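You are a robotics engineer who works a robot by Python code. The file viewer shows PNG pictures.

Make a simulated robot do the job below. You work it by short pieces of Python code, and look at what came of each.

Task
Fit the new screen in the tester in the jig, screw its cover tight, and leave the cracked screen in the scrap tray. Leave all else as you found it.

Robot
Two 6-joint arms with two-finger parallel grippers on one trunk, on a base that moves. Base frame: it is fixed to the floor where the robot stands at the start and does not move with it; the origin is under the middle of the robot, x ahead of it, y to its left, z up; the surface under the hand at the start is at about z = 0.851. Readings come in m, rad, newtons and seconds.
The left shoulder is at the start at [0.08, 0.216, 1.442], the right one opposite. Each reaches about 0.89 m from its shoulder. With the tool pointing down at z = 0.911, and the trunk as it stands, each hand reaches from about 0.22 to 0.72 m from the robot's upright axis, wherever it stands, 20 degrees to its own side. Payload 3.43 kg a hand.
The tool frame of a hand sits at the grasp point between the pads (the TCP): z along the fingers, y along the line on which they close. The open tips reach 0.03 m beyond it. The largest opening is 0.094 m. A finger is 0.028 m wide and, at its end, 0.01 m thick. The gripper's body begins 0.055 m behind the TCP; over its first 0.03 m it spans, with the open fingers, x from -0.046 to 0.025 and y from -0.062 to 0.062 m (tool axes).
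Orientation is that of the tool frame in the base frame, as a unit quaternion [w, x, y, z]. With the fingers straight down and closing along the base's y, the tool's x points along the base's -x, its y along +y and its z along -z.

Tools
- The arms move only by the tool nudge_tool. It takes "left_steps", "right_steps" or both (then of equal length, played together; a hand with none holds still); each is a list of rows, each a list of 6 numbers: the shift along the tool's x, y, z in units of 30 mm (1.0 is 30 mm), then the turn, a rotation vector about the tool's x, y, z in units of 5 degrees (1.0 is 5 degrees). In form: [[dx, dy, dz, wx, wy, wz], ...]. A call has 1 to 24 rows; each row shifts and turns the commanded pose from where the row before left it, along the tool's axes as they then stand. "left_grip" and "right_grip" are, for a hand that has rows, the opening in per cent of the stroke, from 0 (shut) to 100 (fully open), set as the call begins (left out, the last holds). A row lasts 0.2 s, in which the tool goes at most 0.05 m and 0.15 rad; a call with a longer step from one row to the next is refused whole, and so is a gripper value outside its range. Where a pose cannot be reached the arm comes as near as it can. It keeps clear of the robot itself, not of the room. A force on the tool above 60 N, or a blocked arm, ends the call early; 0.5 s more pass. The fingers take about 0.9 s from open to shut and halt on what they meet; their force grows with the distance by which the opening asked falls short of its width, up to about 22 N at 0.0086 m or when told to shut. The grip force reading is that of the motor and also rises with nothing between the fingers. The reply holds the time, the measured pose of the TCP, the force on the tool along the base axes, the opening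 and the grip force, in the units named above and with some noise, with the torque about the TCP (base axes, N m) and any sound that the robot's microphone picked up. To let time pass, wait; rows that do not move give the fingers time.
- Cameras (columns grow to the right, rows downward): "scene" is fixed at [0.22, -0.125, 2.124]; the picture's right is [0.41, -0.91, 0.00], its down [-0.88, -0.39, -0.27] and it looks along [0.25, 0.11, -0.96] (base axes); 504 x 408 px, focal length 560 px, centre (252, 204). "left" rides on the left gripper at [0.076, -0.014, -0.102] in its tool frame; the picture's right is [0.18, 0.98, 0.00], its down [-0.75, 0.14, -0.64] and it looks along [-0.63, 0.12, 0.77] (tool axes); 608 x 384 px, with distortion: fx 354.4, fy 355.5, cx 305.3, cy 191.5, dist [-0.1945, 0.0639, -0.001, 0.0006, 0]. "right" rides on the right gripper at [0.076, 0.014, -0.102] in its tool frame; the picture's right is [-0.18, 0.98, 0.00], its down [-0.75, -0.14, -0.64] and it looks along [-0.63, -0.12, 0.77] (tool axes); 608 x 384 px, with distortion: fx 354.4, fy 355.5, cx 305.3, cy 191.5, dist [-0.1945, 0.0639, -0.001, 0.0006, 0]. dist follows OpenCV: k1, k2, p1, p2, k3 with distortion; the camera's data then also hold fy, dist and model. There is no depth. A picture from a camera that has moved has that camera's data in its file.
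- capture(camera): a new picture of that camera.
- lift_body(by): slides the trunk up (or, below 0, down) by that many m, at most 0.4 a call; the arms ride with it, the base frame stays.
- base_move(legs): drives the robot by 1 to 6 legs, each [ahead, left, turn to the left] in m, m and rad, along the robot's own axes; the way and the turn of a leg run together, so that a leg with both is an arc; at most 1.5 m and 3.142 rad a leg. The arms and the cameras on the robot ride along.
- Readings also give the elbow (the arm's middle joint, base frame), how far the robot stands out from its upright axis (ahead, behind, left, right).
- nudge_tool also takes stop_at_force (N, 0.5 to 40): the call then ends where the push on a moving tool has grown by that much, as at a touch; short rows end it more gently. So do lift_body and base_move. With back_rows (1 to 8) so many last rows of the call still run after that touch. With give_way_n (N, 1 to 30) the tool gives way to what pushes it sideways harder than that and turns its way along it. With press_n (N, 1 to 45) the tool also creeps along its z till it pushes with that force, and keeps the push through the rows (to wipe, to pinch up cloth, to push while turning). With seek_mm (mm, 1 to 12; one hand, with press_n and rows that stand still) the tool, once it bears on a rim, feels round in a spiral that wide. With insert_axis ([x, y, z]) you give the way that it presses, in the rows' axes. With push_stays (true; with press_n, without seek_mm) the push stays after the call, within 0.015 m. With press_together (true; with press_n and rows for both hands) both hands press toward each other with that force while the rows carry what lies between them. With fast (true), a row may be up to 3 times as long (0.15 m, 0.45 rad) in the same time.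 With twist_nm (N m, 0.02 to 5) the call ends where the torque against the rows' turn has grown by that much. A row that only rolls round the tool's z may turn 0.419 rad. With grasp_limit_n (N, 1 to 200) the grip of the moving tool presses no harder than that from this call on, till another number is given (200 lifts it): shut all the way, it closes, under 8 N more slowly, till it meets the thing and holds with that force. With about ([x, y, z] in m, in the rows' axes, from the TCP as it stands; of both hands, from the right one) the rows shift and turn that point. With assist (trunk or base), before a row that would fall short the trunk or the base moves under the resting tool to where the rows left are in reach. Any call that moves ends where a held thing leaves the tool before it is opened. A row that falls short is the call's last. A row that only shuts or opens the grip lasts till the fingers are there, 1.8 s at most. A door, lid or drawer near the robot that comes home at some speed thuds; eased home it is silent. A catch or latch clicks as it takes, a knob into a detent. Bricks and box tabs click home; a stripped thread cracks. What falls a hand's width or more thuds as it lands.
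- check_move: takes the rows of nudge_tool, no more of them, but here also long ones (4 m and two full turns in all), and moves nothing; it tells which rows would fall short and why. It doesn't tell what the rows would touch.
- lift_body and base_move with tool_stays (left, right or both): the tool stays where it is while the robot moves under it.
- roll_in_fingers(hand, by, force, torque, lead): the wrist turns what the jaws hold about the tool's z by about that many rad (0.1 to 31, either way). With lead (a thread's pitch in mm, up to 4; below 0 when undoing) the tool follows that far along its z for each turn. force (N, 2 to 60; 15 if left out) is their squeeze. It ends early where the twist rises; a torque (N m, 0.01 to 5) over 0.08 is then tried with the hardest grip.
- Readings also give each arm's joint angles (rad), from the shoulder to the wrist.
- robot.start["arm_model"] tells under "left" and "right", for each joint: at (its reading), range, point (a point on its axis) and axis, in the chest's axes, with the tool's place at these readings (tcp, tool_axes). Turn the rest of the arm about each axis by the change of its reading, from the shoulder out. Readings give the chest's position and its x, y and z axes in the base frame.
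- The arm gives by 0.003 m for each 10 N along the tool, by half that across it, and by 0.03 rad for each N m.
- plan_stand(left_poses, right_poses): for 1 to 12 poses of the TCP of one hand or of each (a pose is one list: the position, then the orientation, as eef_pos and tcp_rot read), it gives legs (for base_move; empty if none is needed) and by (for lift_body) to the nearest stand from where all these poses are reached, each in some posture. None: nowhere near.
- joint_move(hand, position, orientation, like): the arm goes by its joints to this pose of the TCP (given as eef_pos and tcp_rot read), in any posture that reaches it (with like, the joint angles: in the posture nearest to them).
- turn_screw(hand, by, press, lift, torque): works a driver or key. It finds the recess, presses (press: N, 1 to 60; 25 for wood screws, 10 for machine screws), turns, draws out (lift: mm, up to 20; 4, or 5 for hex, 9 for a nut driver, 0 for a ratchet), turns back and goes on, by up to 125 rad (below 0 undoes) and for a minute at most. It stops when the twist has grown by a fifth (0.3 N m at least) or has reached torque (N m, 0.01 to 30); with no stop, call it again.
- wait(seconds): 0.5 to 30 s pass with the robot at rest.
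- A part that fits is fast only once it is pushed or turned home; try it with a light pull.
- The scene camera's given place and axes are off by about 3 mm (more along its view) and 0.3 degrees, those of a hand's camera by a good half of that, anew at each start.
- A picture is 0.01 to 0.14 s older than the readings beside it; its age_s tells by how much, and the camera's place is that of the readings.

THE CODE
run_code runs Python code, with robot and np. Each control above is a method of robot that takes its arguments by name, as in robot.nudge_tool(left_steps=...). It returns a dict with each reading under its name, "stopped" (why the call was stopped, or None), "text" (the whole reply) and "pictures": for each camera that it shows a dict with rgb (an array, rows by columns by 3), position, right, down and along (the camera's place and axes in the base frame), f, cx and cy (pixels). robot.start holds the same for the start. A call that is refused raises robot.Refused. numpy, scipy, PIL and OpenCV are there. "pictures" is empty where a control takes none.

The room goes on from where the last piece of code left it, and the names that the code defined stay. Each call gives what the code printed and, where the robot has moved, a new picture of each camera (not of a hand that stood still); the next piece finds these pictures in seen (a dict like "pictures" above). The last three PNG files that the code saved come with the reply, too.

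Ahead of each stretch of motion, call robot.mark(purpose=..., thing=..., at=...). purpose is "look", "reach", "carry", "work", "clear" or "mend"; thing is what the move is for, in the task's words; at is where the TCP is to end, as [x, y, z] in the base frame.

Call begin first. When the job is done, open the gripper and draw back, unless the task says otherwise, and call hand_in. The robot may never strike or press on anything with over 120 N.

Request:
begin()

```text
The code runs in /workdir/runs/start0.
time_s: 0.0
left_eef_pos: [0.5499, 0.1614, 1.006]
left_tcp_rot: [0.0, 0.0, 1.0, 0.0]
left_force: [-1.0, -0.1, 0.7]
left_wrist_torque: [0.0, 0.01, -0.02]
left_gripper_width: 0.094
left_finger_force: 0.1
left_joint angles: [-0.117, 0.372, 0.0, 1.609, 0.0, -1.983, 0.117]
left_elbow: [0.2464, 0.1952, 1.1184]
right_eef_pos: [0.5848, -0.3039, 1.0068]
right_tcp_rot: [0.0, 0.001, 1.0, 0.0]
right_force: [0.4, 0.5, 0.0]
right_wrist_torque: [0.0, 0.0, 0.01]
right_gripper_width: 0.0938
right_finger_force: 0.0
right_joint angles: [0.173, 0.48, 0.0, 1.436, 0.0, -1.918, -0.173]
right_elbow: [0.2758, -0.2515, 1.1378]
trunk travel left (down, up): [-0.774, 0.066]
robot x, y, heading: [0.0016, 0.0008, -0.0]
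stands out: [0.63, 0.332, 0.304, 0.366]
chest position: [0.0011, -0.0005, 1.4425]
chest axes: [[1.0, 0.0, -0.0003], [0.0, 1.0, 0.0], [0.0003, 0.0, 1.0]]
at 0 s; pictures: scene, right, left
```

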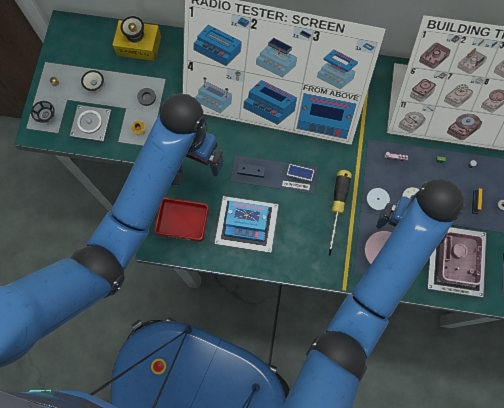

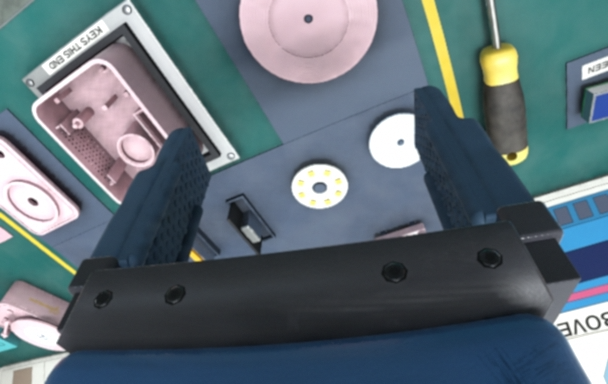

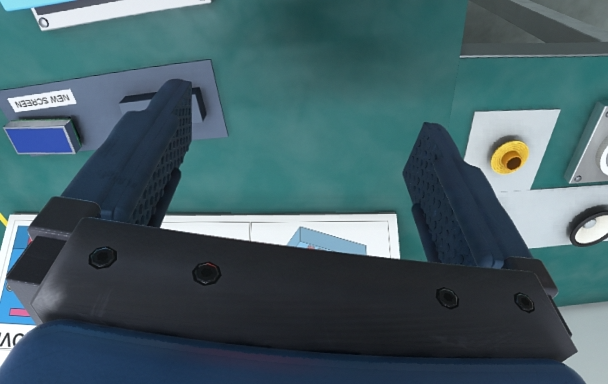

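```python
from PIL import Image
import cv2
print(robot.start.keys())
for k,v in robot.start['pictures'].items():
    print(k,{a:b for a,b in v.items() if a!='rgb'})
def crop(rgb,box,s,name):
    im=Image.fromarray(rgb).crop(box); im=im.resize((int(im.width*s),int(im.height*s)),Image.LANCZOS); im.save(name)
sc=robot.start['pictures']['scene']['rgb']
crop(sc,(170,0,390,150),5,'a.png')
crop(sc,(140,140,370,270),5,'b.png')
print(robot.start['arm_model'])
```

```text
dict_keys(['stopped', 'text', 'time_s', 'left_eef_pos', 'left_tcp_rot', 'left_force', 'left_wrist_torque', 'left_gripper_width', 'left_finger_force', 'left_joint angles', 'left_elbow', 'right_eef_pos', 'right_tcp_rot', 'right_force', 'right_wrist_torque', 'right_gripper_width', 'right_finger_force', 'right_joint angles', 'right_elbow', 'trunk travel left (down, up)', 'robot x, y, heading', 'stands out', 'chest position', 'chest axes', 'pictures', 'arm_model'])
scene {'position': array([ 0.22 , -0.125,  2.124]), 'right': array([ 0.406 , -0.9139,  0.    ]), 'down': array([-0.8792, -0.3906, -0.2728]), 'along': array([ 0.2493,  0.1108, -0.9621]), 'f': 560.5, 'cx': 252.0, 'cy': 204.0, 'age_s': 0.017}
right {'position': array([ 0.5081, -0.289 ,  1.1072]), 'right': array([0.1828, 0.9832, 0.0016]), 'down': array([ 0.7533, -0.141 ,  0.6424]), 'along': array([ 0.6318, -0.1163, -0.7664]), 'f': 354.4, 'cx': 305.3, 'cy': 191.5, 'fy': 355.5, 'dist': array([-0.1945,  0.0639, -0.001 ,  0.0006,  0.    ]), 'model': 'radial', 'age_s': 0.036}
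left {'position': array([0.4731, 0.1445, 1.1075]), 'right': array([-1.834e-01,  9.830e-01, -4.000e-04]), 'down': array([0.7542, 0.141 , 0.6413]), 'along': array([ 0.6306,  0.1173, -0.7673]), 'f': 354.4, 'cx': 305.3, 'cy': 191.5, 'fy': 355.5, 'dist': array([-0.1945,  0.0639, -0.001 ,  0.0006,  0.    ]), 'model': 'radial', 'age_s': 0.023}
{'left': {'at': [-0.11729, 0.37228, 0.0, 1.60972, 0.0, -1.982, 0.11729], 'range': [[-1.8675, 1.8675], [-1.15192, 2.16421], [0.0, 0.0], [0.03491, 2.56563], [-2.86234, 2.86234], [-2.00713, 2.00713], [-3.00197, 3.00197]], 'point': [[0.0796, 0.2157, 0.1021], [0.0796, 0.2157, 0.0002], [0.1189, 0.211, -0.1011], [0.2448, 0.1962, -0.3239], [0.352, 0.1836, -0.3172], [0.5486, 0.1604, -0.2308], [0.5486, 0.1604, -0.3008]], 'axis': [[-0.0003, 0.0, 1.0], [-0.1171, -0.9931, 0.0], [0.0, 0.0, 0.0], [-0.1171, -0.9931, 0.0], [-0.9103, 0.1073, -0.3999], [-0.117, -0.9931, 0.0], [-0.0002, 0.0, 1.0]], 'slides': [False, False, False, False, False, False, False], 'tcp': [0.5486, 0.1604, -0.4358], 'tool_axes': [[-1.0, 0.0, -0.0002], [0.0, 1.0, 0.0], [0.0002, 0.0, -1.0]]}, 'right': {'at': [0.17331, 0.48031, 0.0, 1.43728, 0.0, -1.91759, -0.17331], 'range': [[-1.8675, 1.8675], [-1.15192, 2.16421], [0.0, 0.0], [0.03491, 2.56563], [-2.86234, 2.86234], [-2.00713, 2.00713], [-3.00197, 3.00197]], 'point': [[0.0796, -0.2156, 0.1021], [0.0796, -0.2156, 0.0002], [0.1291, -0.2242, -0.0962], [0.277, -0.2501, -0.304], [0.3835, -0.2688, -0.3043], [0.5835, -0.3038, -0.2308], [0.5836, -0.3038, -0.3008]], 'axis': [[0.0003, 0.0, -1.0], [-0.1724, -0.985, 0.0], [0.0, 0.0, 0.0], [-0.1724, -0.985, 0.0], [0.9263, -0.1622, 0.3401], [-0.1724, -0.985, 0.0], [0.0003, -0.0001, -1.0]], 'slides': [False, False, False, False, False, False, False], 'tcp': [0.5836, -0.3038, -0.4358], 'tool_axes':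 [[-1.0, 0.0, -0.0003], [0.0, 1.0, -0.0001], [0.0003, -0.0001, -1.0]]}}
at 0 s; pictures: a.png, b.png
```

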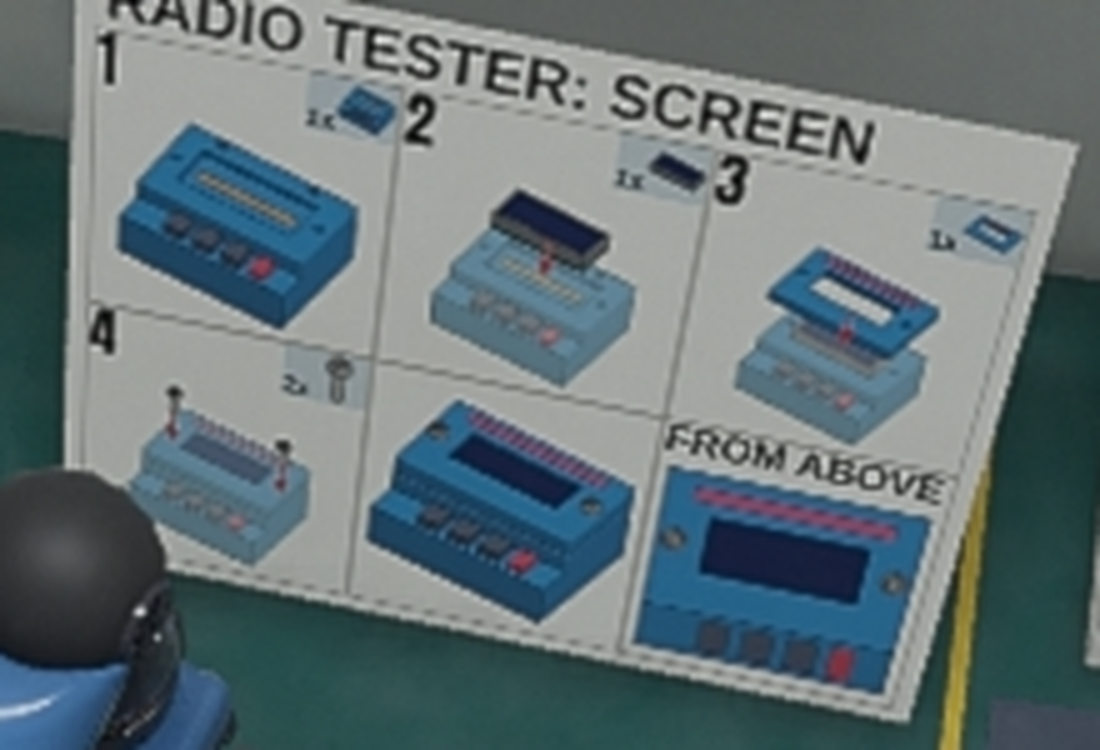

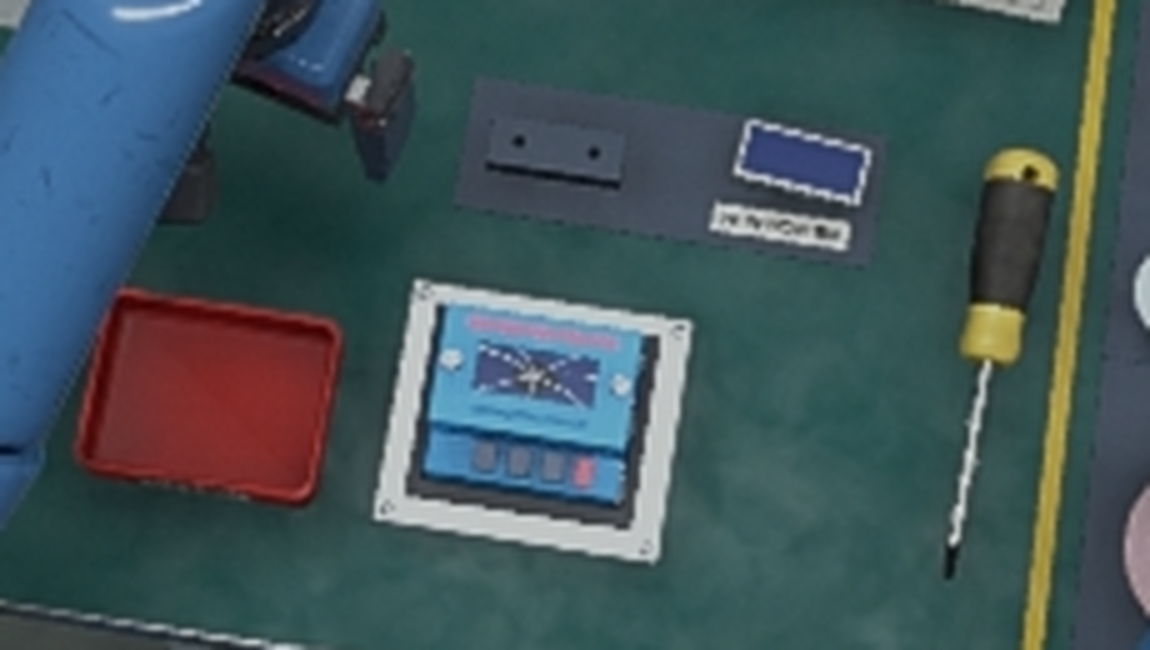

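```python
from scipy.spatial.transform import Rotation as Rot
def K_of(c):
    return np.array([[c['f'],0,c['cx']],[0,c.get('fy',c['f']),c['cy']],[0,0,1.]]), np.array(c.get('dist',np.zeros(5)),float)
def Rc(c): 
    R=np.array([c['right'],c['down'],c['along']]).T
    u,s,vt=np.linalg.svd(R); return u@vt
def proj(c,P):
    P=np.atleast_2d(P); q=(P-c['position'])@Rc(c); K,d=K_of(c)
    x=q[:,0]/q[:,2]; y=q[:,1]/q[:,2]; r2=x*x+y*y
    k=1+d[0]*r2+d[1]*r2*r2+d[4]*r2**3
    xd=x*k+2*d[2]*x*y+d[3]*(r2+2*x*x); yd=y*k+d[2]*(r2+2*y*y)+2*d[3]*x*y
    o=np.c_[K[0,0]*xd+K[0,2],K[1,1]*yd+K[1,2]]; o[q[:,2]<=0]=-1e4
    return o
def ray(c,uv):
    K,d=K_of(c)
    p=cv2.undistortPointsIter(np.array([[uv]],float),K,d,None,None,(cv2.TERM_CRITERIA_COUNT|cv2.TERM_CRITERIA_EPS,50,1e-9))[0,0]
    v=Rc(c)@np.array([p[0],p[1],1]); return v/np.linalg.norm(v)
def hit(c,uv,z):
    v=ray(c,uv); o=np.array(c['position']); return o+v*(z-o[2])/v[2]
def tri(obs):
    A=np.zeros((3,3));b=np.zeros(3)
    for c,uv in obs:
        v=ray(c,uv);M=np.eye(3)-np.outer(v,v);A+=M;b+=M@c['position']
    P=np.linalg.solve(A,b)
    return P,[np.round(proj(c,P)[0]-uv,1) for c,uv in obs]
def avgcap(cam,n=8):
    L=[robot.capture(camera=cam) for i in range(n)]
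    L=[l['pictures'][cam] for l in L]
    c=dict(L[0]); c['rgb']=np.mean([l['rgb'].astype(float) for l in L],0).round().astype(np.uint8)
    for k in ('position','right','down','along'): c[k]=np.mean([l[k] for l in L],0)
    return c
r=robot.capture(camera='scene'); print(r.keys(), r['text'])
S0=avgcap('scene');L0=avgcap('left');R0=avgcap('right')
crop(S0['rgb'],(205,145,365,265),7,'a.png')
crop(L0['rgb'],(0,0,304,192),4,'b.png')
crop(R0['rgb'],(400,0,608,200),4,'c.png')
np.set_printoptions(precision=4,suppress=True)
for n,uv in dict(jigTL=(223.2,196),jigTR=(278.6,204.2),jigBR=(271.8,252.6),jigBL=(214.7,243.8),tip=(329.8,255.5),yl1=(361,140),yl2=(346.4,270)).items():
    print(n,hit(S0,uv,0.851))
```

```text
dict_keys(['stopped', 'text', 'taken', 'pictures']) taken
jigTL [0.5402 0.092  0.851 ]
jigTR [ 0.5749 -0.036   0.851 ]
jigBR [ 0.462  -0.0674  0.851 ]
jigBL [0.4273 0.0616 0.851 ]
tip [ 0.51  -0.192  0.851]
yl1 [ 0.8062 -0.1556  0.851 ]
yl2 [ 0.4942 -0.2391  0.851 ]
at 0 s; pictures: a.png, b.png, c.png
```

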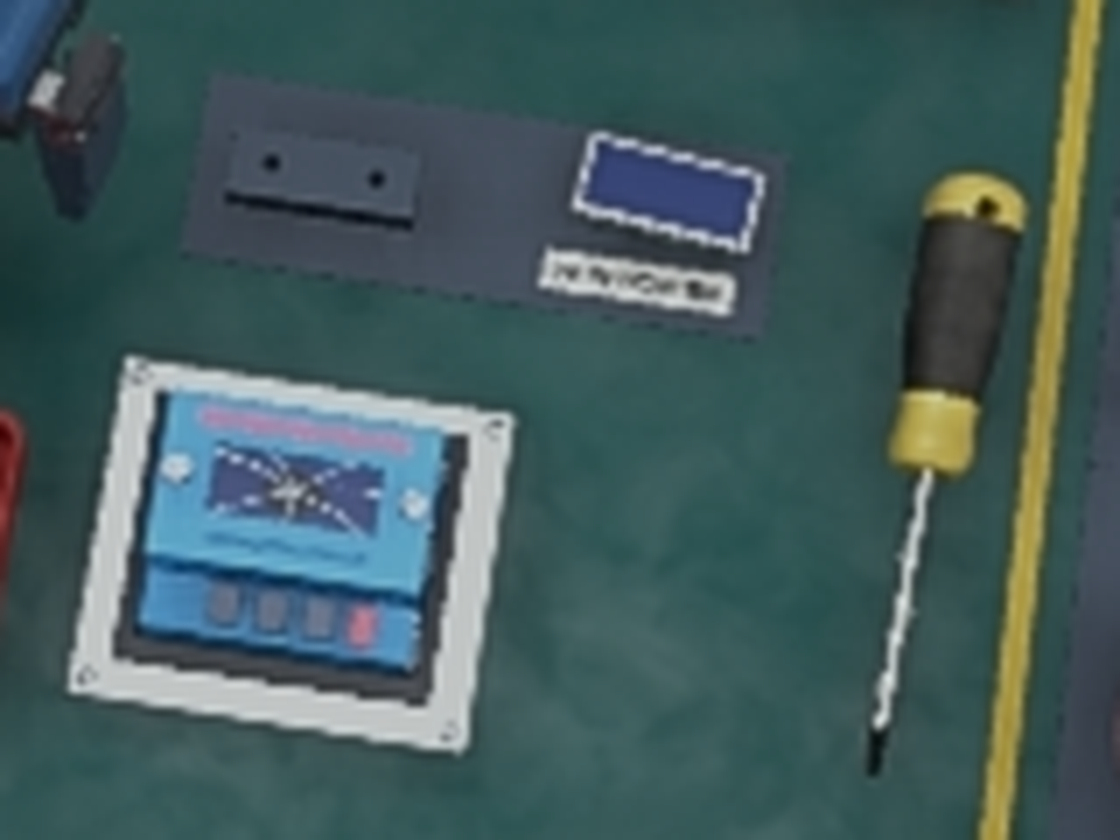

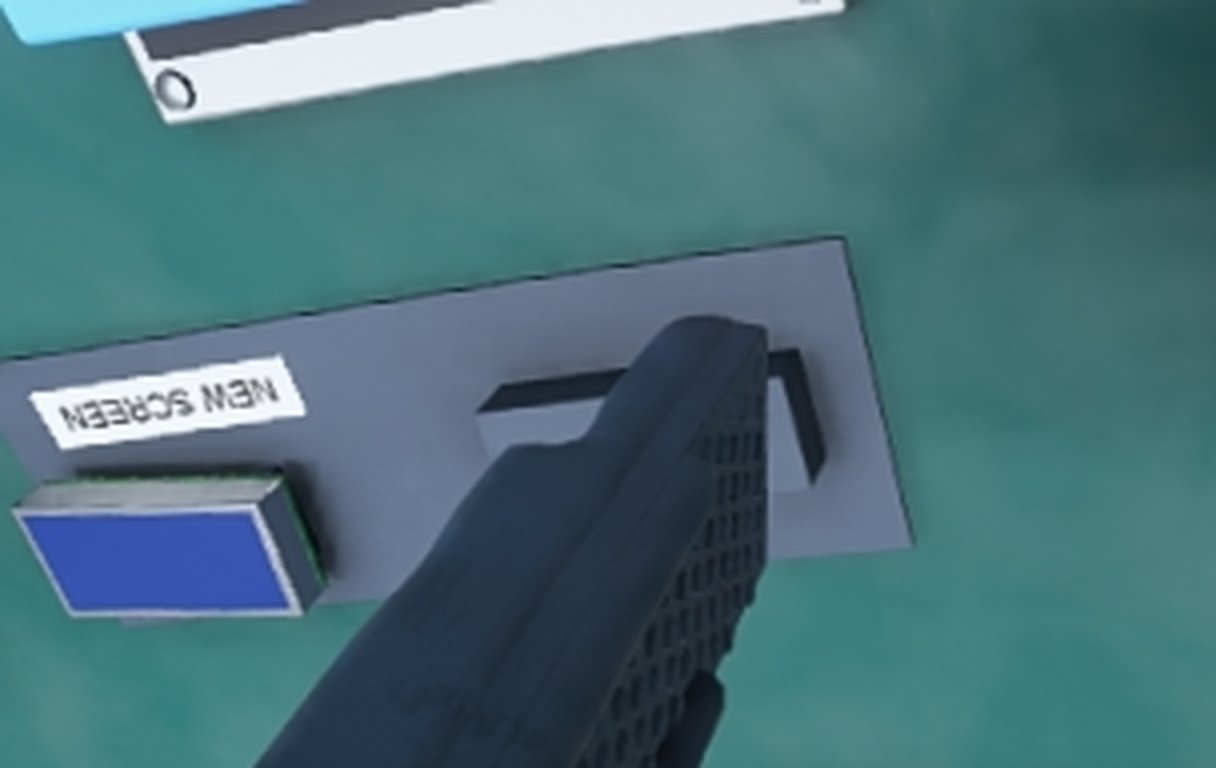

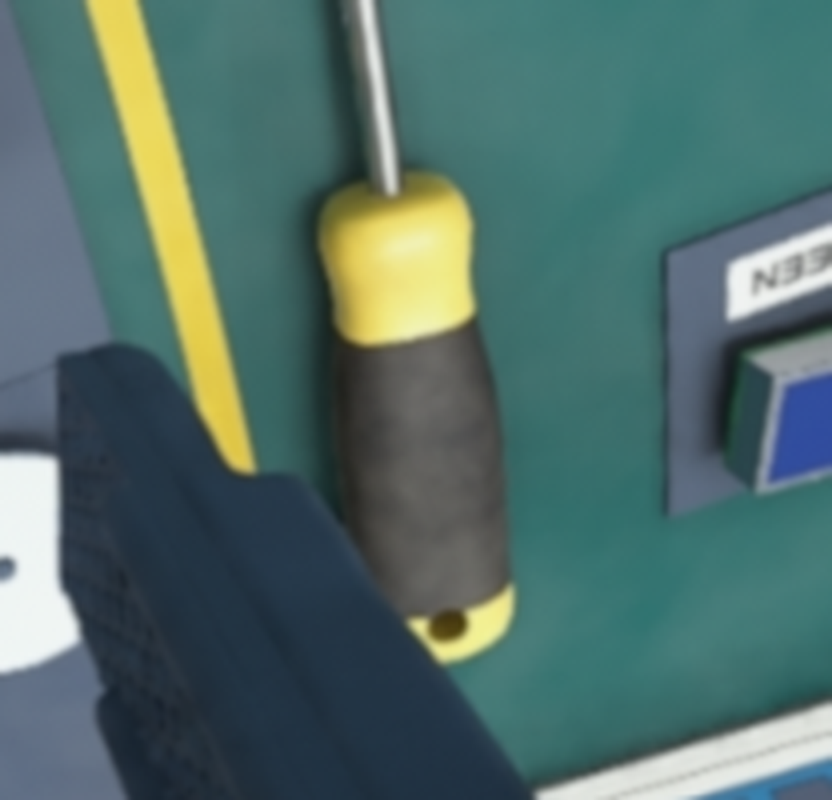

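```python
def sA(x,y): return (205+x/7-0.5,145+y/7-0.5)
def lB(x,y): return (x/4-0.5,y/4-0.5)
def rC(x,y): return (400+x/4-0.5,y/4-0.5)
for n,obs in dict(
 jigTR=[(S0,sA(517,413)),(L0,lB(167,124))],
 jigTL=[(S0,sA(126,354)),(L0,lB(843,10))],
 matBL=[(S0,sA(180,255)),(L0,lB(845,237))],
 matTL=[(S0,sA(215,70)),(L0,lB(914,545))],
 matBR=[(S0,sA(764,338)),(R0,rC(665,250))],
 matTR=[(S0,sA(790,155)),(R0,rC(667,518))],
 scrBL=[(S0,sA(571,209)),(L0,lB(257,503))],
 scrBR=[(S0,sA(748,252)),(L0,lB(13,510)),(R0,rC(774,372))],
 scrTR=[(S0,sA(767,173)),(L0,lB(70,617)),(R0,rC(757,493))],
 scrTL=[(S0,sA(594,130)),(L0,lB(303,614))],
 blkBR=[(S0,sA(413,218)),(L0,lB(476,412))],
 blkTL=[(S0,sA(235,128)),(L0,lB(813,487))],
 hole=[(S0,sA(987,207)),(R0,rC(447,625))],
 shaft0=[(S0,sA(927,470)),(R0,rC(386,190))],
 ).items():
    print(n,*tri(obs))
def ortho(c,ctr,z,w,h,res,ang=np.radians(15),name=None,grid=None):
    U=np.array([np.cos(ang),np.sin(ang),0]);V=np.array([-np.sin(ang),np.cos(ang),0])
    nx,ny=int(round(w/res)),int(round(h/res))
    jj,ii=np.meshgrid(np.arange(nx),np.arange(ny))
    P=np.array([ctr[0],ctr[1],z])-((jj-nx/2)*res)[...,None]*V-((ii-ny/2)*res)[...,None]*U
    uv=proj(c,P.reshape(-1,3)).reshape(ny,nx,2).astype(np.float32)
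    im=cv2.remap(c['rgb'],uv[...,0],uv[...,1],cv2.INTER_CUBIC)
    if name: Image.fromarray(im).save(name)
    return im
im=ortho(S0,(0.58,0.0),0.851,0.9,0.7,0.0008,name='a.png')
```

```text
jigTR [ 0.568  -0.0361  0.8598] [array([-0.7,  2.3]), array([1.2, 8. ])]
jigTL [0.5319 0.0917 0.8678] [array([-1.1,  2. ]), array([-1.5,  8.3])]
matBL [0.5771 0.0915 0.8481] [array([-0.3,  2. ]), array([0.8, 6.4])]
matTL [0.6484 0.1089 0.8372] [array([0.5, 1.7]), array([2.5, 4.1])]
matBR [ 0.6299 -0.1002  0.852 ] [array([-1. ,  1.5]), array([-1.1,  5.4])]
matTR [ 0.695  -0.0827  0.8512] [array([-1.2,  1.2]), array([-1.7,  4.3])]
scrBL [ 0.6393 -0.0265  0.8713] [array([-0. ,  1.9]), array([1.9, 5.2])]
scrBR [ 0.6474 -0.0852  0.8724] [array([-0.9,  2.2]), array([1.4, 3.5]), array([-1.3,  3.6])]
scrTR [ 0.6749 -0.0807  0.8731] [array([-0.9,  2.5]), array([1.8, 4.2]), array([-1.6,  3.4])]
scrTL [ 0.6687 -0.0231  0.8692] [array([0.2, 2.2]), array([2.5, 5.4])]
blkBR [0.6168 0.0217 0.8633] [array([-0.1,  2.1]), array([1.8, 6.1])]
blkTL [0.6242 0.0903 0.8596] [array([0.3, 1.7]), array([2.2, 4.7])]
hole [ 0.6948 -0.1502  0.8783] [array([-1.4,  1. ]), array([-2.4,  4.4])]
shaft0 [ 0.6059 -0.1675  0.8639] [array([-0.8,  1.4]), array([-0.5,  5.4])]
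at 0 s; pictures: a.png
```

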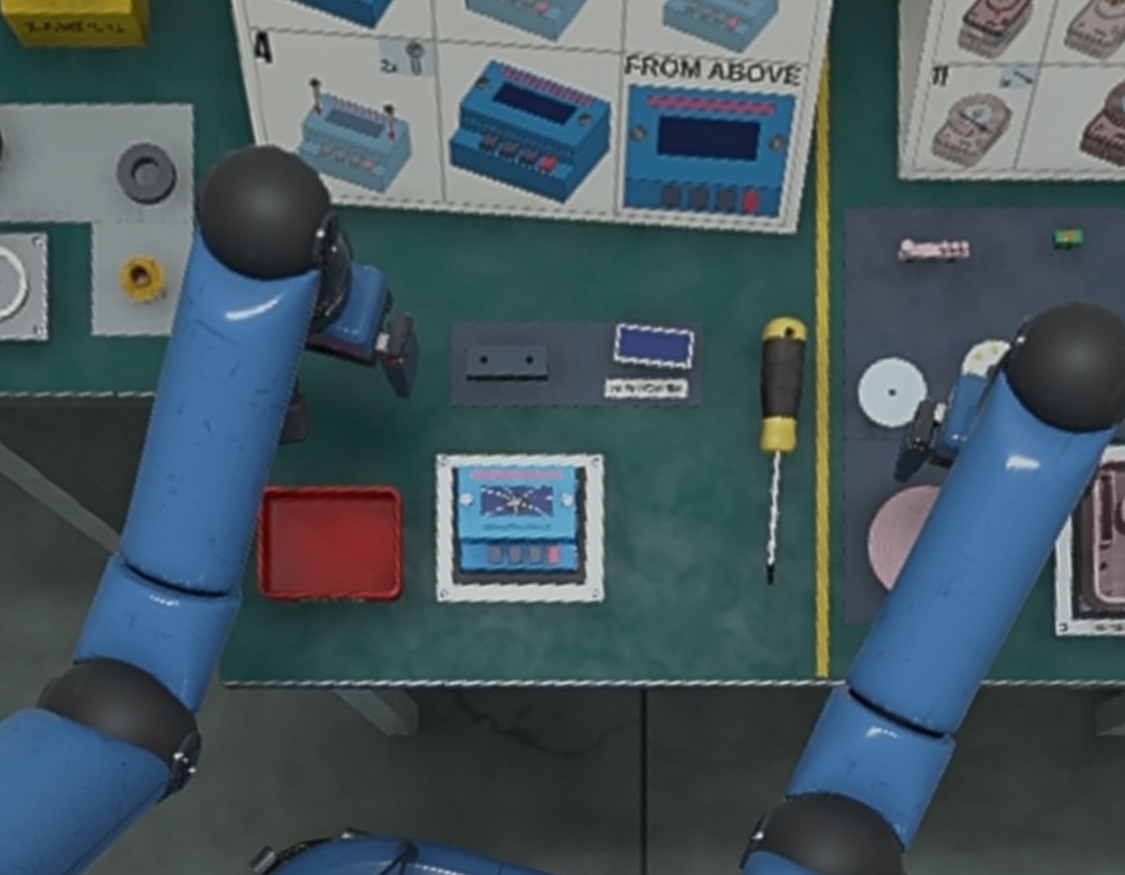

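```python
from scipy.optimize import least_squares
AM=robot.start['arm_model']
def fk(hand,q,pts=False):
    m=AM[hand];R=np.eye(3);t=np.zeros(3);P=[]
    for i in range(7):
        a=np.array(m['axis'][i]);p=np.array(m['point'][i])
        P.append(R@p+t)
        if np.linalg.norm(a)<.5: continue
        Ri=Rot.from_rotvec(a/np.linalg.norm(a)*(q[i]-m['at'][i])).as_matrix()
        t=R@(p-Ri@p)+t;R=R@Ri
    T=R@np.array(m['tcp'])+t; RR=R@np.array(m['tool_axes']).T
    return (T,RR,P) if pts else (T,RR)
def Rz(a): return Rot.from_euler('z',a,degrees=True).as_matrix()
def Ry(a): return Rot.from_euler('y',a,degrees=True).as_matrix()
def Rx(a): return Rot.from_euler('x',a,degrees=True).as_matrix()
D0=np.diag([-1.,1,-1])
def down(yaw): return Rz(yaw)@D0
def ik(hand,p,R,base=(0,0,0),h=1.4425,q0=None):
    B=Rz(base[2]);pc=B.T@(np.array(p)-[base[0],base[1],h]);Rc_=B.T@R
    m=AM[hand];idx=[0,1,3,4,5,6];rg=np.array(m['range'])[idx]
    q0=np.array(m['at'] if q0 is None else q0)
    def full(x): q=np.zeros(7);q[idx]=x;return q
    def f(x):
        T,RR=fk(hand,full(x));return np.r_[T-pc,0.2*Rot.from_matrix(RR.T@Rc_).as_rotvec()]
    s=least_squares(f,np.clip(q0[idx],rg[:,0]+1e-4,rg[:,1]-1e-4),bounds=(rg[:,0],rg[:,1]))
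    return full(s.x),np.linalg.norm(s.fun)
print(fk('left',robot.start['left_joint angles']))
for th in (15,22,28):
  for h in (1.47,1.505):
    print('---',th,h)
    for n,hand,p,yaw in [('s1','left',(0.50,0.06,1.11),15),('s2','left',(0.525,-0.02,1.11),15),('s2lo','left',(0.525,-0.02,1.07),15),('new','right',(0.655,-0.055,0.883),12),('blk','right',(0.61,0.075,0.89),15),('drv','right',(0.62,-0.165,0.884),12),('tray','right',(0.44,0.14,0.89),15),('s2','right',(0.525,-0.02,0.98),15)]:
        q,e=ik(hand,p,down(yaw),(0,0,th),h);print(n,hand,q.round(2),round(e,4))
for uv in [(135,322),(175,320),(232,332),(285,370),(112,350)]:
    for z in (0.1,0.3): print(uv,z,hit(S0,uv,z),np.linalg.norm(hit(S0,uv,z)[:2]))
print('leg',hit(S0,(192,286),0))
crop(S0['rgb'],(0,240,360,408),3,'a.png')
```

```text
(array([ 0.5482,  0.1606, -0.4362]), array([[-1.    ,  0.    , -0.0018],
       [-0.    ,  1.    ,  0.0002],
       [ 0.0018,  0.0002, -1.    ]]))
--- 15 1.47
s1 left [-0.6   0.5   0.    1.6   0.   -2.01  0.6 ] 0.0264
s2 left [-0.72  0.69  0.    1.32  0.   -2.01  0.72] 0.0004
s2lo left [-0.72  0.65  0.    1.25  0.   -1.91  0.72] 0.0
new right [ 0.01  0.61  0.    0.74  0.   -1.35  0.04] 0.0
blk right [-0.24  0.63  0.    0.73  0.   -1.36  0.24] 0.0
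drv right [ 0.22  0.4   0.    1.1   0.   -1.49 -0.16] 0.0
tray right [-0.56  0.27  0.    1.31  0.   -1.58  0.56] 0.0
s2 right [-0.14  0.21  0.    1.67  0.   -1.88  0.14] 0.0
--- 15 1.505
s1 left [-0.6   0.49  0.    1.53  0.   -2.01  0.6 ] 0.0063
s2 left [-0.72  0.66  0.    1.26  0.   -1.92  0.72] 0.0
s2lo left [-0.72  0.64  0.    1.18  0.   -1.81  0.72] 0.0
new right [ 0.01  0.73  0.    0.39  0.   -1.12  0.04] 0.0
blk right [-0.24  0.75  0.    0.37  0.   -1.12  0.24] 0.0
drv right [ 0.22  0.43  0.    0.93  0.   -1.36 -0.16] 0.0
tray right [-0.56  0.29  0.    1.17  0.   -1.46  0.56] 0.0
s2 right [-0.14  0.2   0.    1.57  0.   -1.77  0.14] 0.0
--- 22 1.47
s1 left [-0.71  0.59  0.    1.46  0.   -2.01  0.59] 0.0149
s2 left [-0.82  0.77  0.    1.17  0.   -1.94  0.7 ] 0.0
s2lo left [-0.82  0.74  0.    1.1   0.   -1.84  0.7 ] 0.0
new right [ 0.16  0.49  0.    0.94  0.   -1.43  0.02] 0.0
blk right [-0.11  0.5   0.    0.95  0.   -1.45  0.23] 0.0
drv right [ 0.37  0.32  0.    1.21 -0.   -1.53 -0.2 ] 0.0
tray right [-0.44  0.18  0.    1.42  0.   -1.61  0.57] 0.0
s2 right [-0.    0.14  0.    1.76  0.   -1.9   0.12] 0.0
--- 22 1.505
s1 left [-0.71  0.58  0.    1.41  0.   -1.98  0.59] 0.0
s2 left [-0.82  0.74  0.    1.11  0.   -1.85  0.7 ] 0.0
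s2lo left [-0.82  0.73  0.    1.01  0.   -1.74  0.7 ] 0.0
new right [ 0.16  0.55  0.    0.73  0.   -1.28  0.02] 0.0
blk right [-0.11  0.55  0.    0.75  0.   -1.3   0.23] 0.0
drv right [ 0.37  0.35  0.    1.06 -0.   -1.41 -0.2 ] 0.0
tray right [-0.44  0.2   0.    1.29  0.   -1.49  0.57] 0.0
s2 right [-0.    0.12  0.    1.67  0.   -1.8   0.12] 0.0
--- 28 1.47
s1 left [-0.79  0.67  0.    1.35  0.   -2.01  0.57] 0.0034
s2 left [-0.91  0.84  0.    1.03  0.   -1.87  0.68] 0.0
s2lo left [-0.91  0.82  0.    0.95  0.   -1.77  0.68] 0.0
new right [ 0.29  0.42  0.    1.06  0.   -1.48 -0.01] 0.0
blk right [ 0.01  0.41  0.    1.09  0.   -1.5   0.22] 0.0
drv right [ 0.52  0.27  0.    1.29 -0.   -1.56 -0.24] 0.0
tray right [-0.34  0.11  0.    1.51  0.   -1.63  0.57] 0.0
s2 right [ 0.13  0.08  0.    1.84  0.   -1.92  0.1 ] 0.0
--- 28 1.505
s1 left [-0.79  0.64  0.    1.29  0.   -1.93  0.57] 0.0
s2 left [-0.91  0.82  0.    0.96  0.   -1.78  0.68] 0.0
s2lo left [-0.91  0.81  0.    0.84  0.   -1.66  0.68] 0.0
new right [ 0.29  0.45  0.    0.89  0.   -1.34 -0.01] 0.0
blk right [ 0.01  0.45  0.    0.92  0.   -1.37  0.22] 0.0
drv right [ 0.52  0.29  0.    1.15 -0.   -1.44 -0.24] 0.0
tray right [-0.34  0.13  0.    1.39  0.   -1.51  0.57] 0.0
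s2 right [ 0.13  0.06  0.    1.74  0.   -1.81  0.1 ] 0.0
(135, 322) 0.1 [0.1792 0.3104 0.1   ] 0.35841115472569
(135, 322) 0.3 [0.1832 0.2674 0.3   ] 0.324133659295203
(175, 320) 0.1 [0.243 0.184 0.1  ] 0.3047736309308182
(175, 320) 0.3 [0.2407 0.1534 0.3   ] 0.28545881553331603
(232, 332) 0.1 [ 0.2872 -0.0179  0.1   ] 0.2877972954123947
(232, 332) 0.3 [ 0.2806 -0.0285  0.3   ] 0.2820390872575484
(285, 370) 0.1 [ 0.2449 -0.2389  0.1   ] 0.3421330281074775
(285, 370) 0.3 [ 0.2424 -0.2277  0.3   ] 0.3325712559461039
(112, 350) 0.1 [0.0611 0.3399 0.1   ] 0.3453302073150336
(112, 350) 0.3 [0.0768 0.294  0.3   ] 0.3038099461334306
leg [0.3837 0.1961 0.    ]
at 0 s; pictures: a.png
```

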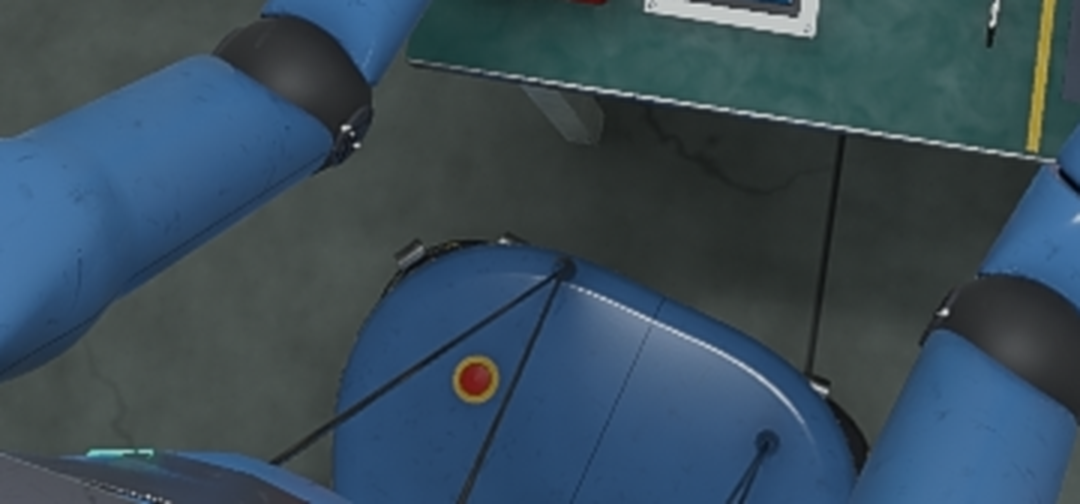

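```python
robot.mark(purpose="reach",thing="screwdriver",at=[0.62,-0.165,0.885])
r=robot.lift_body(by=0.06)
r=robot.base_move(legs=[[0,0,0.47]])
print(r['text']); last=r
```

```text
time_s: 3.6
left_eef_pos: [0.4142, 0.3945, 1.0664]
left_tcp_rot: [-0.001, -0.236, 0.972, 0.0]
left_force: [0.7, -0.3, 1.2]
left_wrist_torque: [0.0, -0.01, -0.01]
left_gripper_width: 0.094
left_finger_force: 0.0
left_joint angles: [-0.117, 0.372, 0.0, 1.609, 0.0, -1.983, 0.117]
left_elbow: [0.1294, 0.2869, 1.177]
right_eef_pos: [0.6587, -0.0032, 1.0654]
right_tcp_rot: [-0.001, -0.236, 0.972, -0.001]
right_force: [0.0, -0.1, -0.1]
right_wrist_torque: [0.04, -0.02, 0.02]
right_gripper_width: 0.0938
right_finger_force: 0.1
right_joint angles: [0.173, 0.48, 0.0, 1.438, 0.0, -1.918, -0.173]
right_elbow: [0.3631, -0.0928, 1.1976]
trunk travel left (down, up): [-0.833, 0.007]
robot x, y, heading: [0.0009, 0.0036, 0.473]
stands out: [0.63, 0.386, 0.365, 0.367]
chest position: [-0.0, 0.0006, 1.5019]
chest axes: [[0.8896, 0.4568, -0.0003], [-0.4568, 0.8896, -0.0006], [0.0001, 0.0007, 1.0]]
at 4 s; pictures: scene, right, left
```

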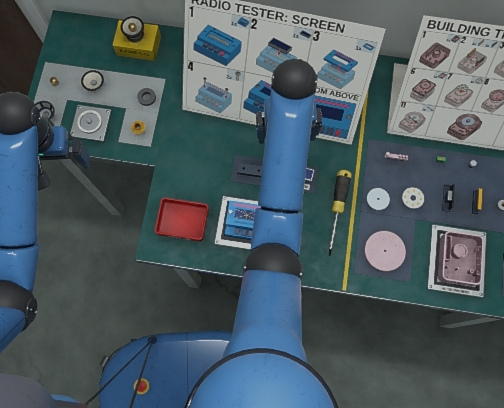

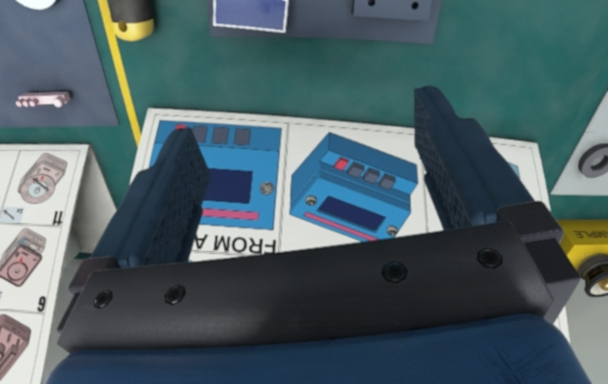

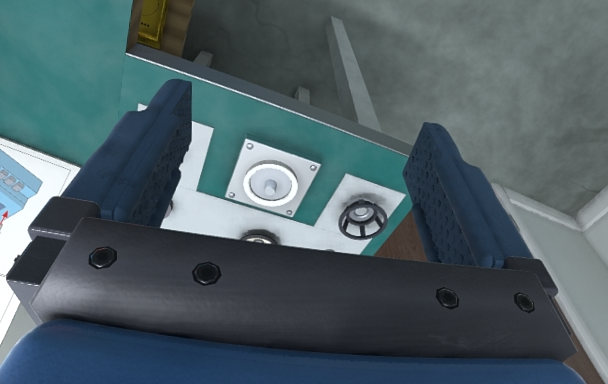

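```python
for i in range(4):
    c=robot.capture(camera='right')['pictures']['right'];print(c['position'],c['along'])
S1=avgcap('scene');R1=avgcap('right');L1=avgcap('left')
crop(R1['rgb'],(90,0,450,260),3,'a.png')
# driver ortho from R0 and scene
a=ortho(R0,(0.62,-0.165),0.867,0.1,0.26,0.00025);b=ortho(S0,(0.62,-0.165),0.867,0.1,0.26,0.00025);c=ortho(R1,(0.62,-0.165),0.867,0.1,0.26,0.00025)
Image.fromarray(np.hstack([a,b,c])).save('b.png')
```

```text
[ 0.5839 -0.0245  1.1687] [ 0.6149  0.1838 -0.7669]
[ 0.5839 -0.0245  1.1687] [ 0.6149  0.1838 -0.7669]
[ 0.5839 -0.0245  1.1687] [ 0.6149  0.1838 -0.7669]
[ 0.5839 -0.0245  1.1687] [ 0.6149  0.1838 -0.7669]
at 4 s; pictures: a.png, b.png
```

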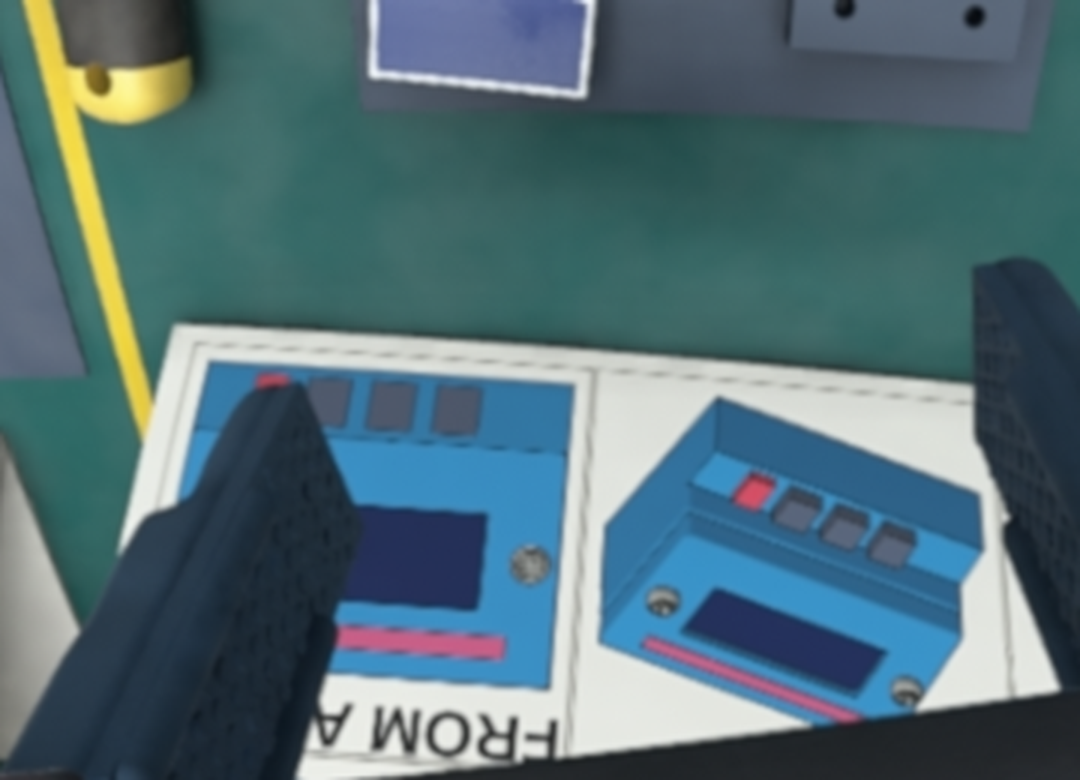

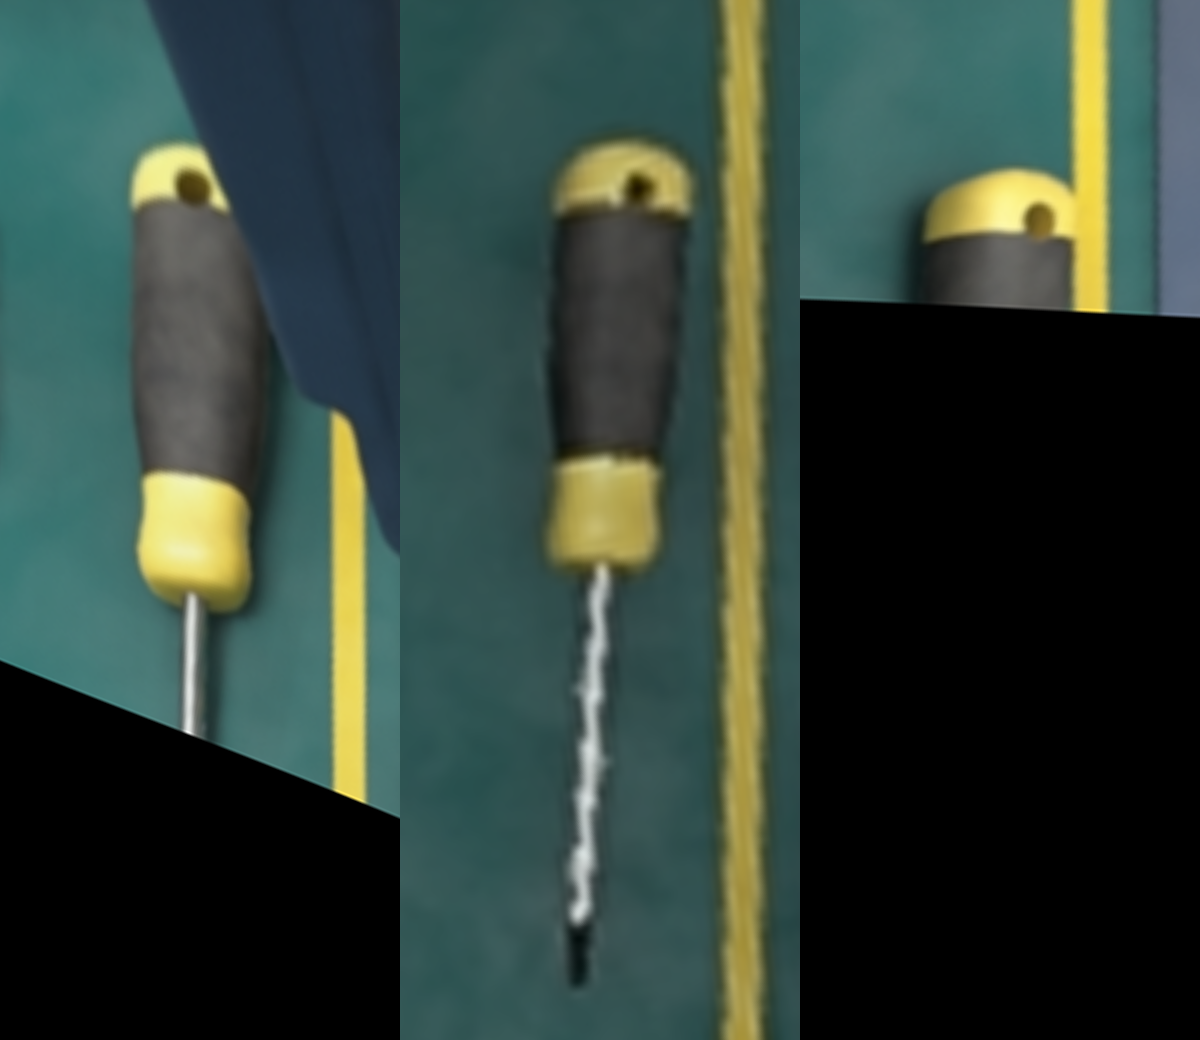

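```python
from scipy.spatial.transform import Slerp
def q2R(q): return Rot.from_quat([q[1],q[2],q[3],q[0]]).as_matrix()
def R2q(R): x=Rot.from_matrix(R).as_quat(); return [x[3],x[0],x[1],x[2]]
def pose(hand,r=None):
    r=r or last; return np.array(r[hand+'_eef_pos'],float),q2R(r[hand+'_tcp_rot'])
def seglen(W,v,w): return np.array([max(np.linalg.norm(b[0]-a[0])/v,Rot.from_matrix(a[1].T@b[1]).magnitude()/w,1e-6) for a,b in zip(W[:-1],W[1:])])
def sample(W,n,v,w):
    s=np.r_[0,np.cumsum(seglen(W,v,w))];s/=s[-1]
    k=np.arange(n);vel=np.minimum(1,np.minimum(k+1,n-k)/2.5);t=np.clip(np.cumsum(vel)/vel.sum(),0,1)
    sl=Slerp(s,Rot.from_matrix([x[1] for x in W]));P=np.array([x[0] for x in W])
    return [(np.array([np.interp(x,s,P[:,i]) for i in range(3)]),sl(x).as_matrix()) for x in t]
def torows(p0,S):
    rows=[];p,R=p0
    for p1,R1_ in S:
        rows.append([float(x) for x in np.r_[R.T@(p1-p)/0.03,Rot.from_matrix(R.T@R1_).as_rotvec(degrees=True)/5]]);p,R=p1,R1_
    return rows
def show(r,hands=('left','right')):
    print('t',r['time_s'],'stopped:',r['stopped'])
    for h in hands:
        p,R=pose(h,r);print(h,p,'x',R[:,0].round(3),'z',R[:,2].round(3),'F',r[h+'_force'],'T',r[h+'_wrist_torque'],'w',r[h+'_gripper_width'],'gf',r[h+'_finger_force'])
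    known=('time_s','left_','right_','trunk travel','robot x','stands out','chest')
    for l in r['text'].split('\n'):
        if not l.startswith(known): print('  >',l)
CMD={}
def go(left=None,right=None,v=0.03,w=0.11,n=None,hold=0,check=False,frm=None,**kw):
    global last
    Ws={}
    for h,W in (('left',left),('right',right)):
        if W is None: continue
        if isinstance(W,tuple): W=[W]
        Ws[h]=[CMD[h] if (frm=='cmd' and h in CMD) else pose(h)]+[(np.array(p,float),R) for p,R in W]
    if n is None: n=min(24-hold,int(np.ceil(max(seglen(W,v,w).sum() for W in Ws.values())+1.6)))
    a={h+'_steps':torows(W[0],sample(W,n,v,w))+[[0.]*6]*hold for h,W in Ws.items()}
    if check:
        print(robot.check_move(**a)['text']);return
    last=robot.nudge_tool(**a,**kw);show(last,tuple(Ws))
    for h,W in Ws.items():
        CMD[h]=W[-1];p,R=pose(h);print('  err',h,((p-W[-1][0])*1000).round(1),Rot.from_matrix(R@W[-1][1].T).as_rotvec(degrees=True).round(2))
    return last
BASE=(0,0.001,27.15);H=1.502
def horiz(phi): return Rz(phi)@Ry(-90)@D0
print(horiz(80))
print(ik('right',(0.497,-0.102,1.047),horiz(80),BASE,H,q0=[0.7,0,0,1.4,1.4,-1.5,0]))
print(ik('right',(0.497,-0.102,1.047),horiz(80),BASE,H,q0=[0.7,0,0,1.4,-1.4,-1.5,0]))
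for z in (1.10,1.17): print(ik('left',(0.5,-0.085,z),down(-10),BASE,H))
print(ik('left',(0.475,0.13,1.07),down(-35),BASE,H))
dyaw=11.8;dU=Rz(dyaw)[:,0]
front=np.array([0.602,-0.1695,0.868]);g=front+0.022*dU
robot.mark(purpose="reach",thing="screwdriver",at=[g[0],g[1],0.885])
go(left=((0.475,0.13,1.066),down(-30)),right=((g[0],g[1],0.945),down(dyaw)),right_grip=62)
```

```text
[[-0.     -0.9848  0.1736]
 [-0.      0.1736  0.9848]
 [-1.      0.     -0.    ]]
(array([ 0.9466, -0.0421,  0.    ,  1.4385,  1.5174, -1.8644, -1.753 ]), np.float64(9.768538414975455e-09))
(array([ 0.9466, -0.0421,  0.    ,  1.4385,  1.5174, -1.8644, -1.753 ]), np.float64(2.9749820573869795e-10))
(array([-1.0111,  0.8412,  0.    ,  0.8979,  0.0003, -1.7392,  0.3627]), np.float64(1.345390560979516e-08))
(array([-1.011 ,  0.8816,  0.    ,  1.0408,  0.0003, -1.9225,  0.3627]), np.float64(1.2117664562104238e-09))
(array([-0.6689,  0.4852,  0.    ,  1.4418,  0.0002, -1.9271, -0.4158]), np.float64(2.0136888246039957e-08))
t 6.2 stopped: None
left [0.4746 0.1297 1.065 ] x [-0.865  0.502  0.001] z [ 0.001  0.002 -1.   ] F [0.2, 0.0, -0.7] T [0.0, -0.02, -0.03] w 0.094 gf 0.0
right [ 0.6232 -0.165   0.9447] x [-0.98  -0.201  0.   ] z [ 0.    -0.002 -1.   ] F [1.1, -0.2, 0.2] T [-0.02, 0.03, 0.0] w 0.0579 gf 0.2
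  > left joints allow a turn about the tool's z of: [2.618, -3.316]
  > right joints allow a turn about the tool's z of: [3.142, -2.793]
  err left [-0.4 -0.3 -1. ] [ 0.11 -0.03 -0.13]
  err right [-0.3  0.  -0.3] [-0.11 -0.01 -0.21]
at 6 s; pictures: scene, right, left
```

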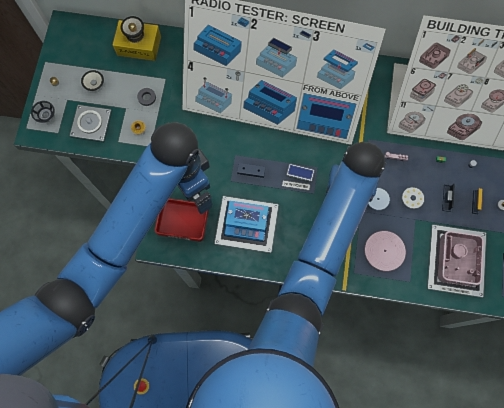

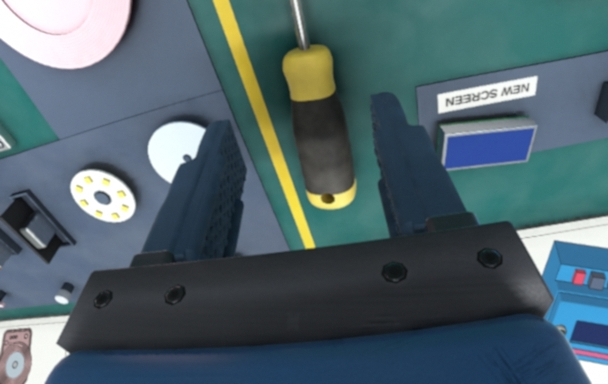

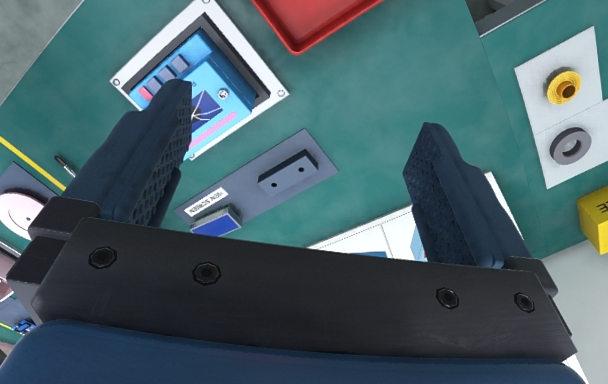

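```python
S2=avgcap('scene');R2=avgcap('right');L2=avgcap('left')
def zoom(c,box,s,name=None,pts=None,step=10):
    rgb=c['rgb'] if isinstance(c,dict) else c
    im=np.array(Image.fromarray(rgb).crop(box).resize(((box[2]-box[0])*s,(box[3]-box[1])*s),Image.BICUBIC))
    for x in range(-(-box[0]//step)*step,box[2],step):
        X=int((x-box[0]+.5)*s);cv2.line(im,(X,0),(X,6),(255,255,0),1);cv2.putText(im,str(x),(X-12,18),0,0.38,(255,255,0),1)
    for y in range(-(-box[1]//step)*step,box[3],step):
        Y=int((y-box[1]+.5)*s);cv2.line(im,(0,Y),(6,Y),(255,255,0),1);cv2.putText(im,str(y),(8,Y+4),0,0.38,(255,255,0),1)
    if pts is not None:
        for uv in proj(c,np.array(pts)):
            X,Y=((uv-box[:2]+.5)*s).astype(int);cv2.drawMarker(im,(int(X),int(Y)),(255,0,0),cv2.MARKER_CROSS,9,1)
    if name: Image.fromarray(im).save(name)
    return im
def Z(box,s): return lambda x,y:(box[0]+x/s-.5,box[1]+y/s-.5)
zoom(L2,(100,0,350,245),5,'a.png')
zoom(R2,(400,50,608,190),5,'b.png')
a=ortho(R2,(0.62,-0.165),0.867,0.1,0.2,0.00025,ang=np.radians(dyaw));b=ortho(R0,(0.62,-0.165),0.867,0.1,0.2,0.00025,ang=np.radians(dyaw));c=ortho(R1,(0.62,-0.165),0.867,0.1,0.2,0.00025,ang=np.radians(dyaw))
for x in (a,b,c): x[:,200]=(255,0,0);x[400,:]=(255,0,0)
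Image.fromarray(np.hstack([a,b,c])).save('c.png')
```

```text
at 6 s; pictures: a.png, b.png, c.png
```

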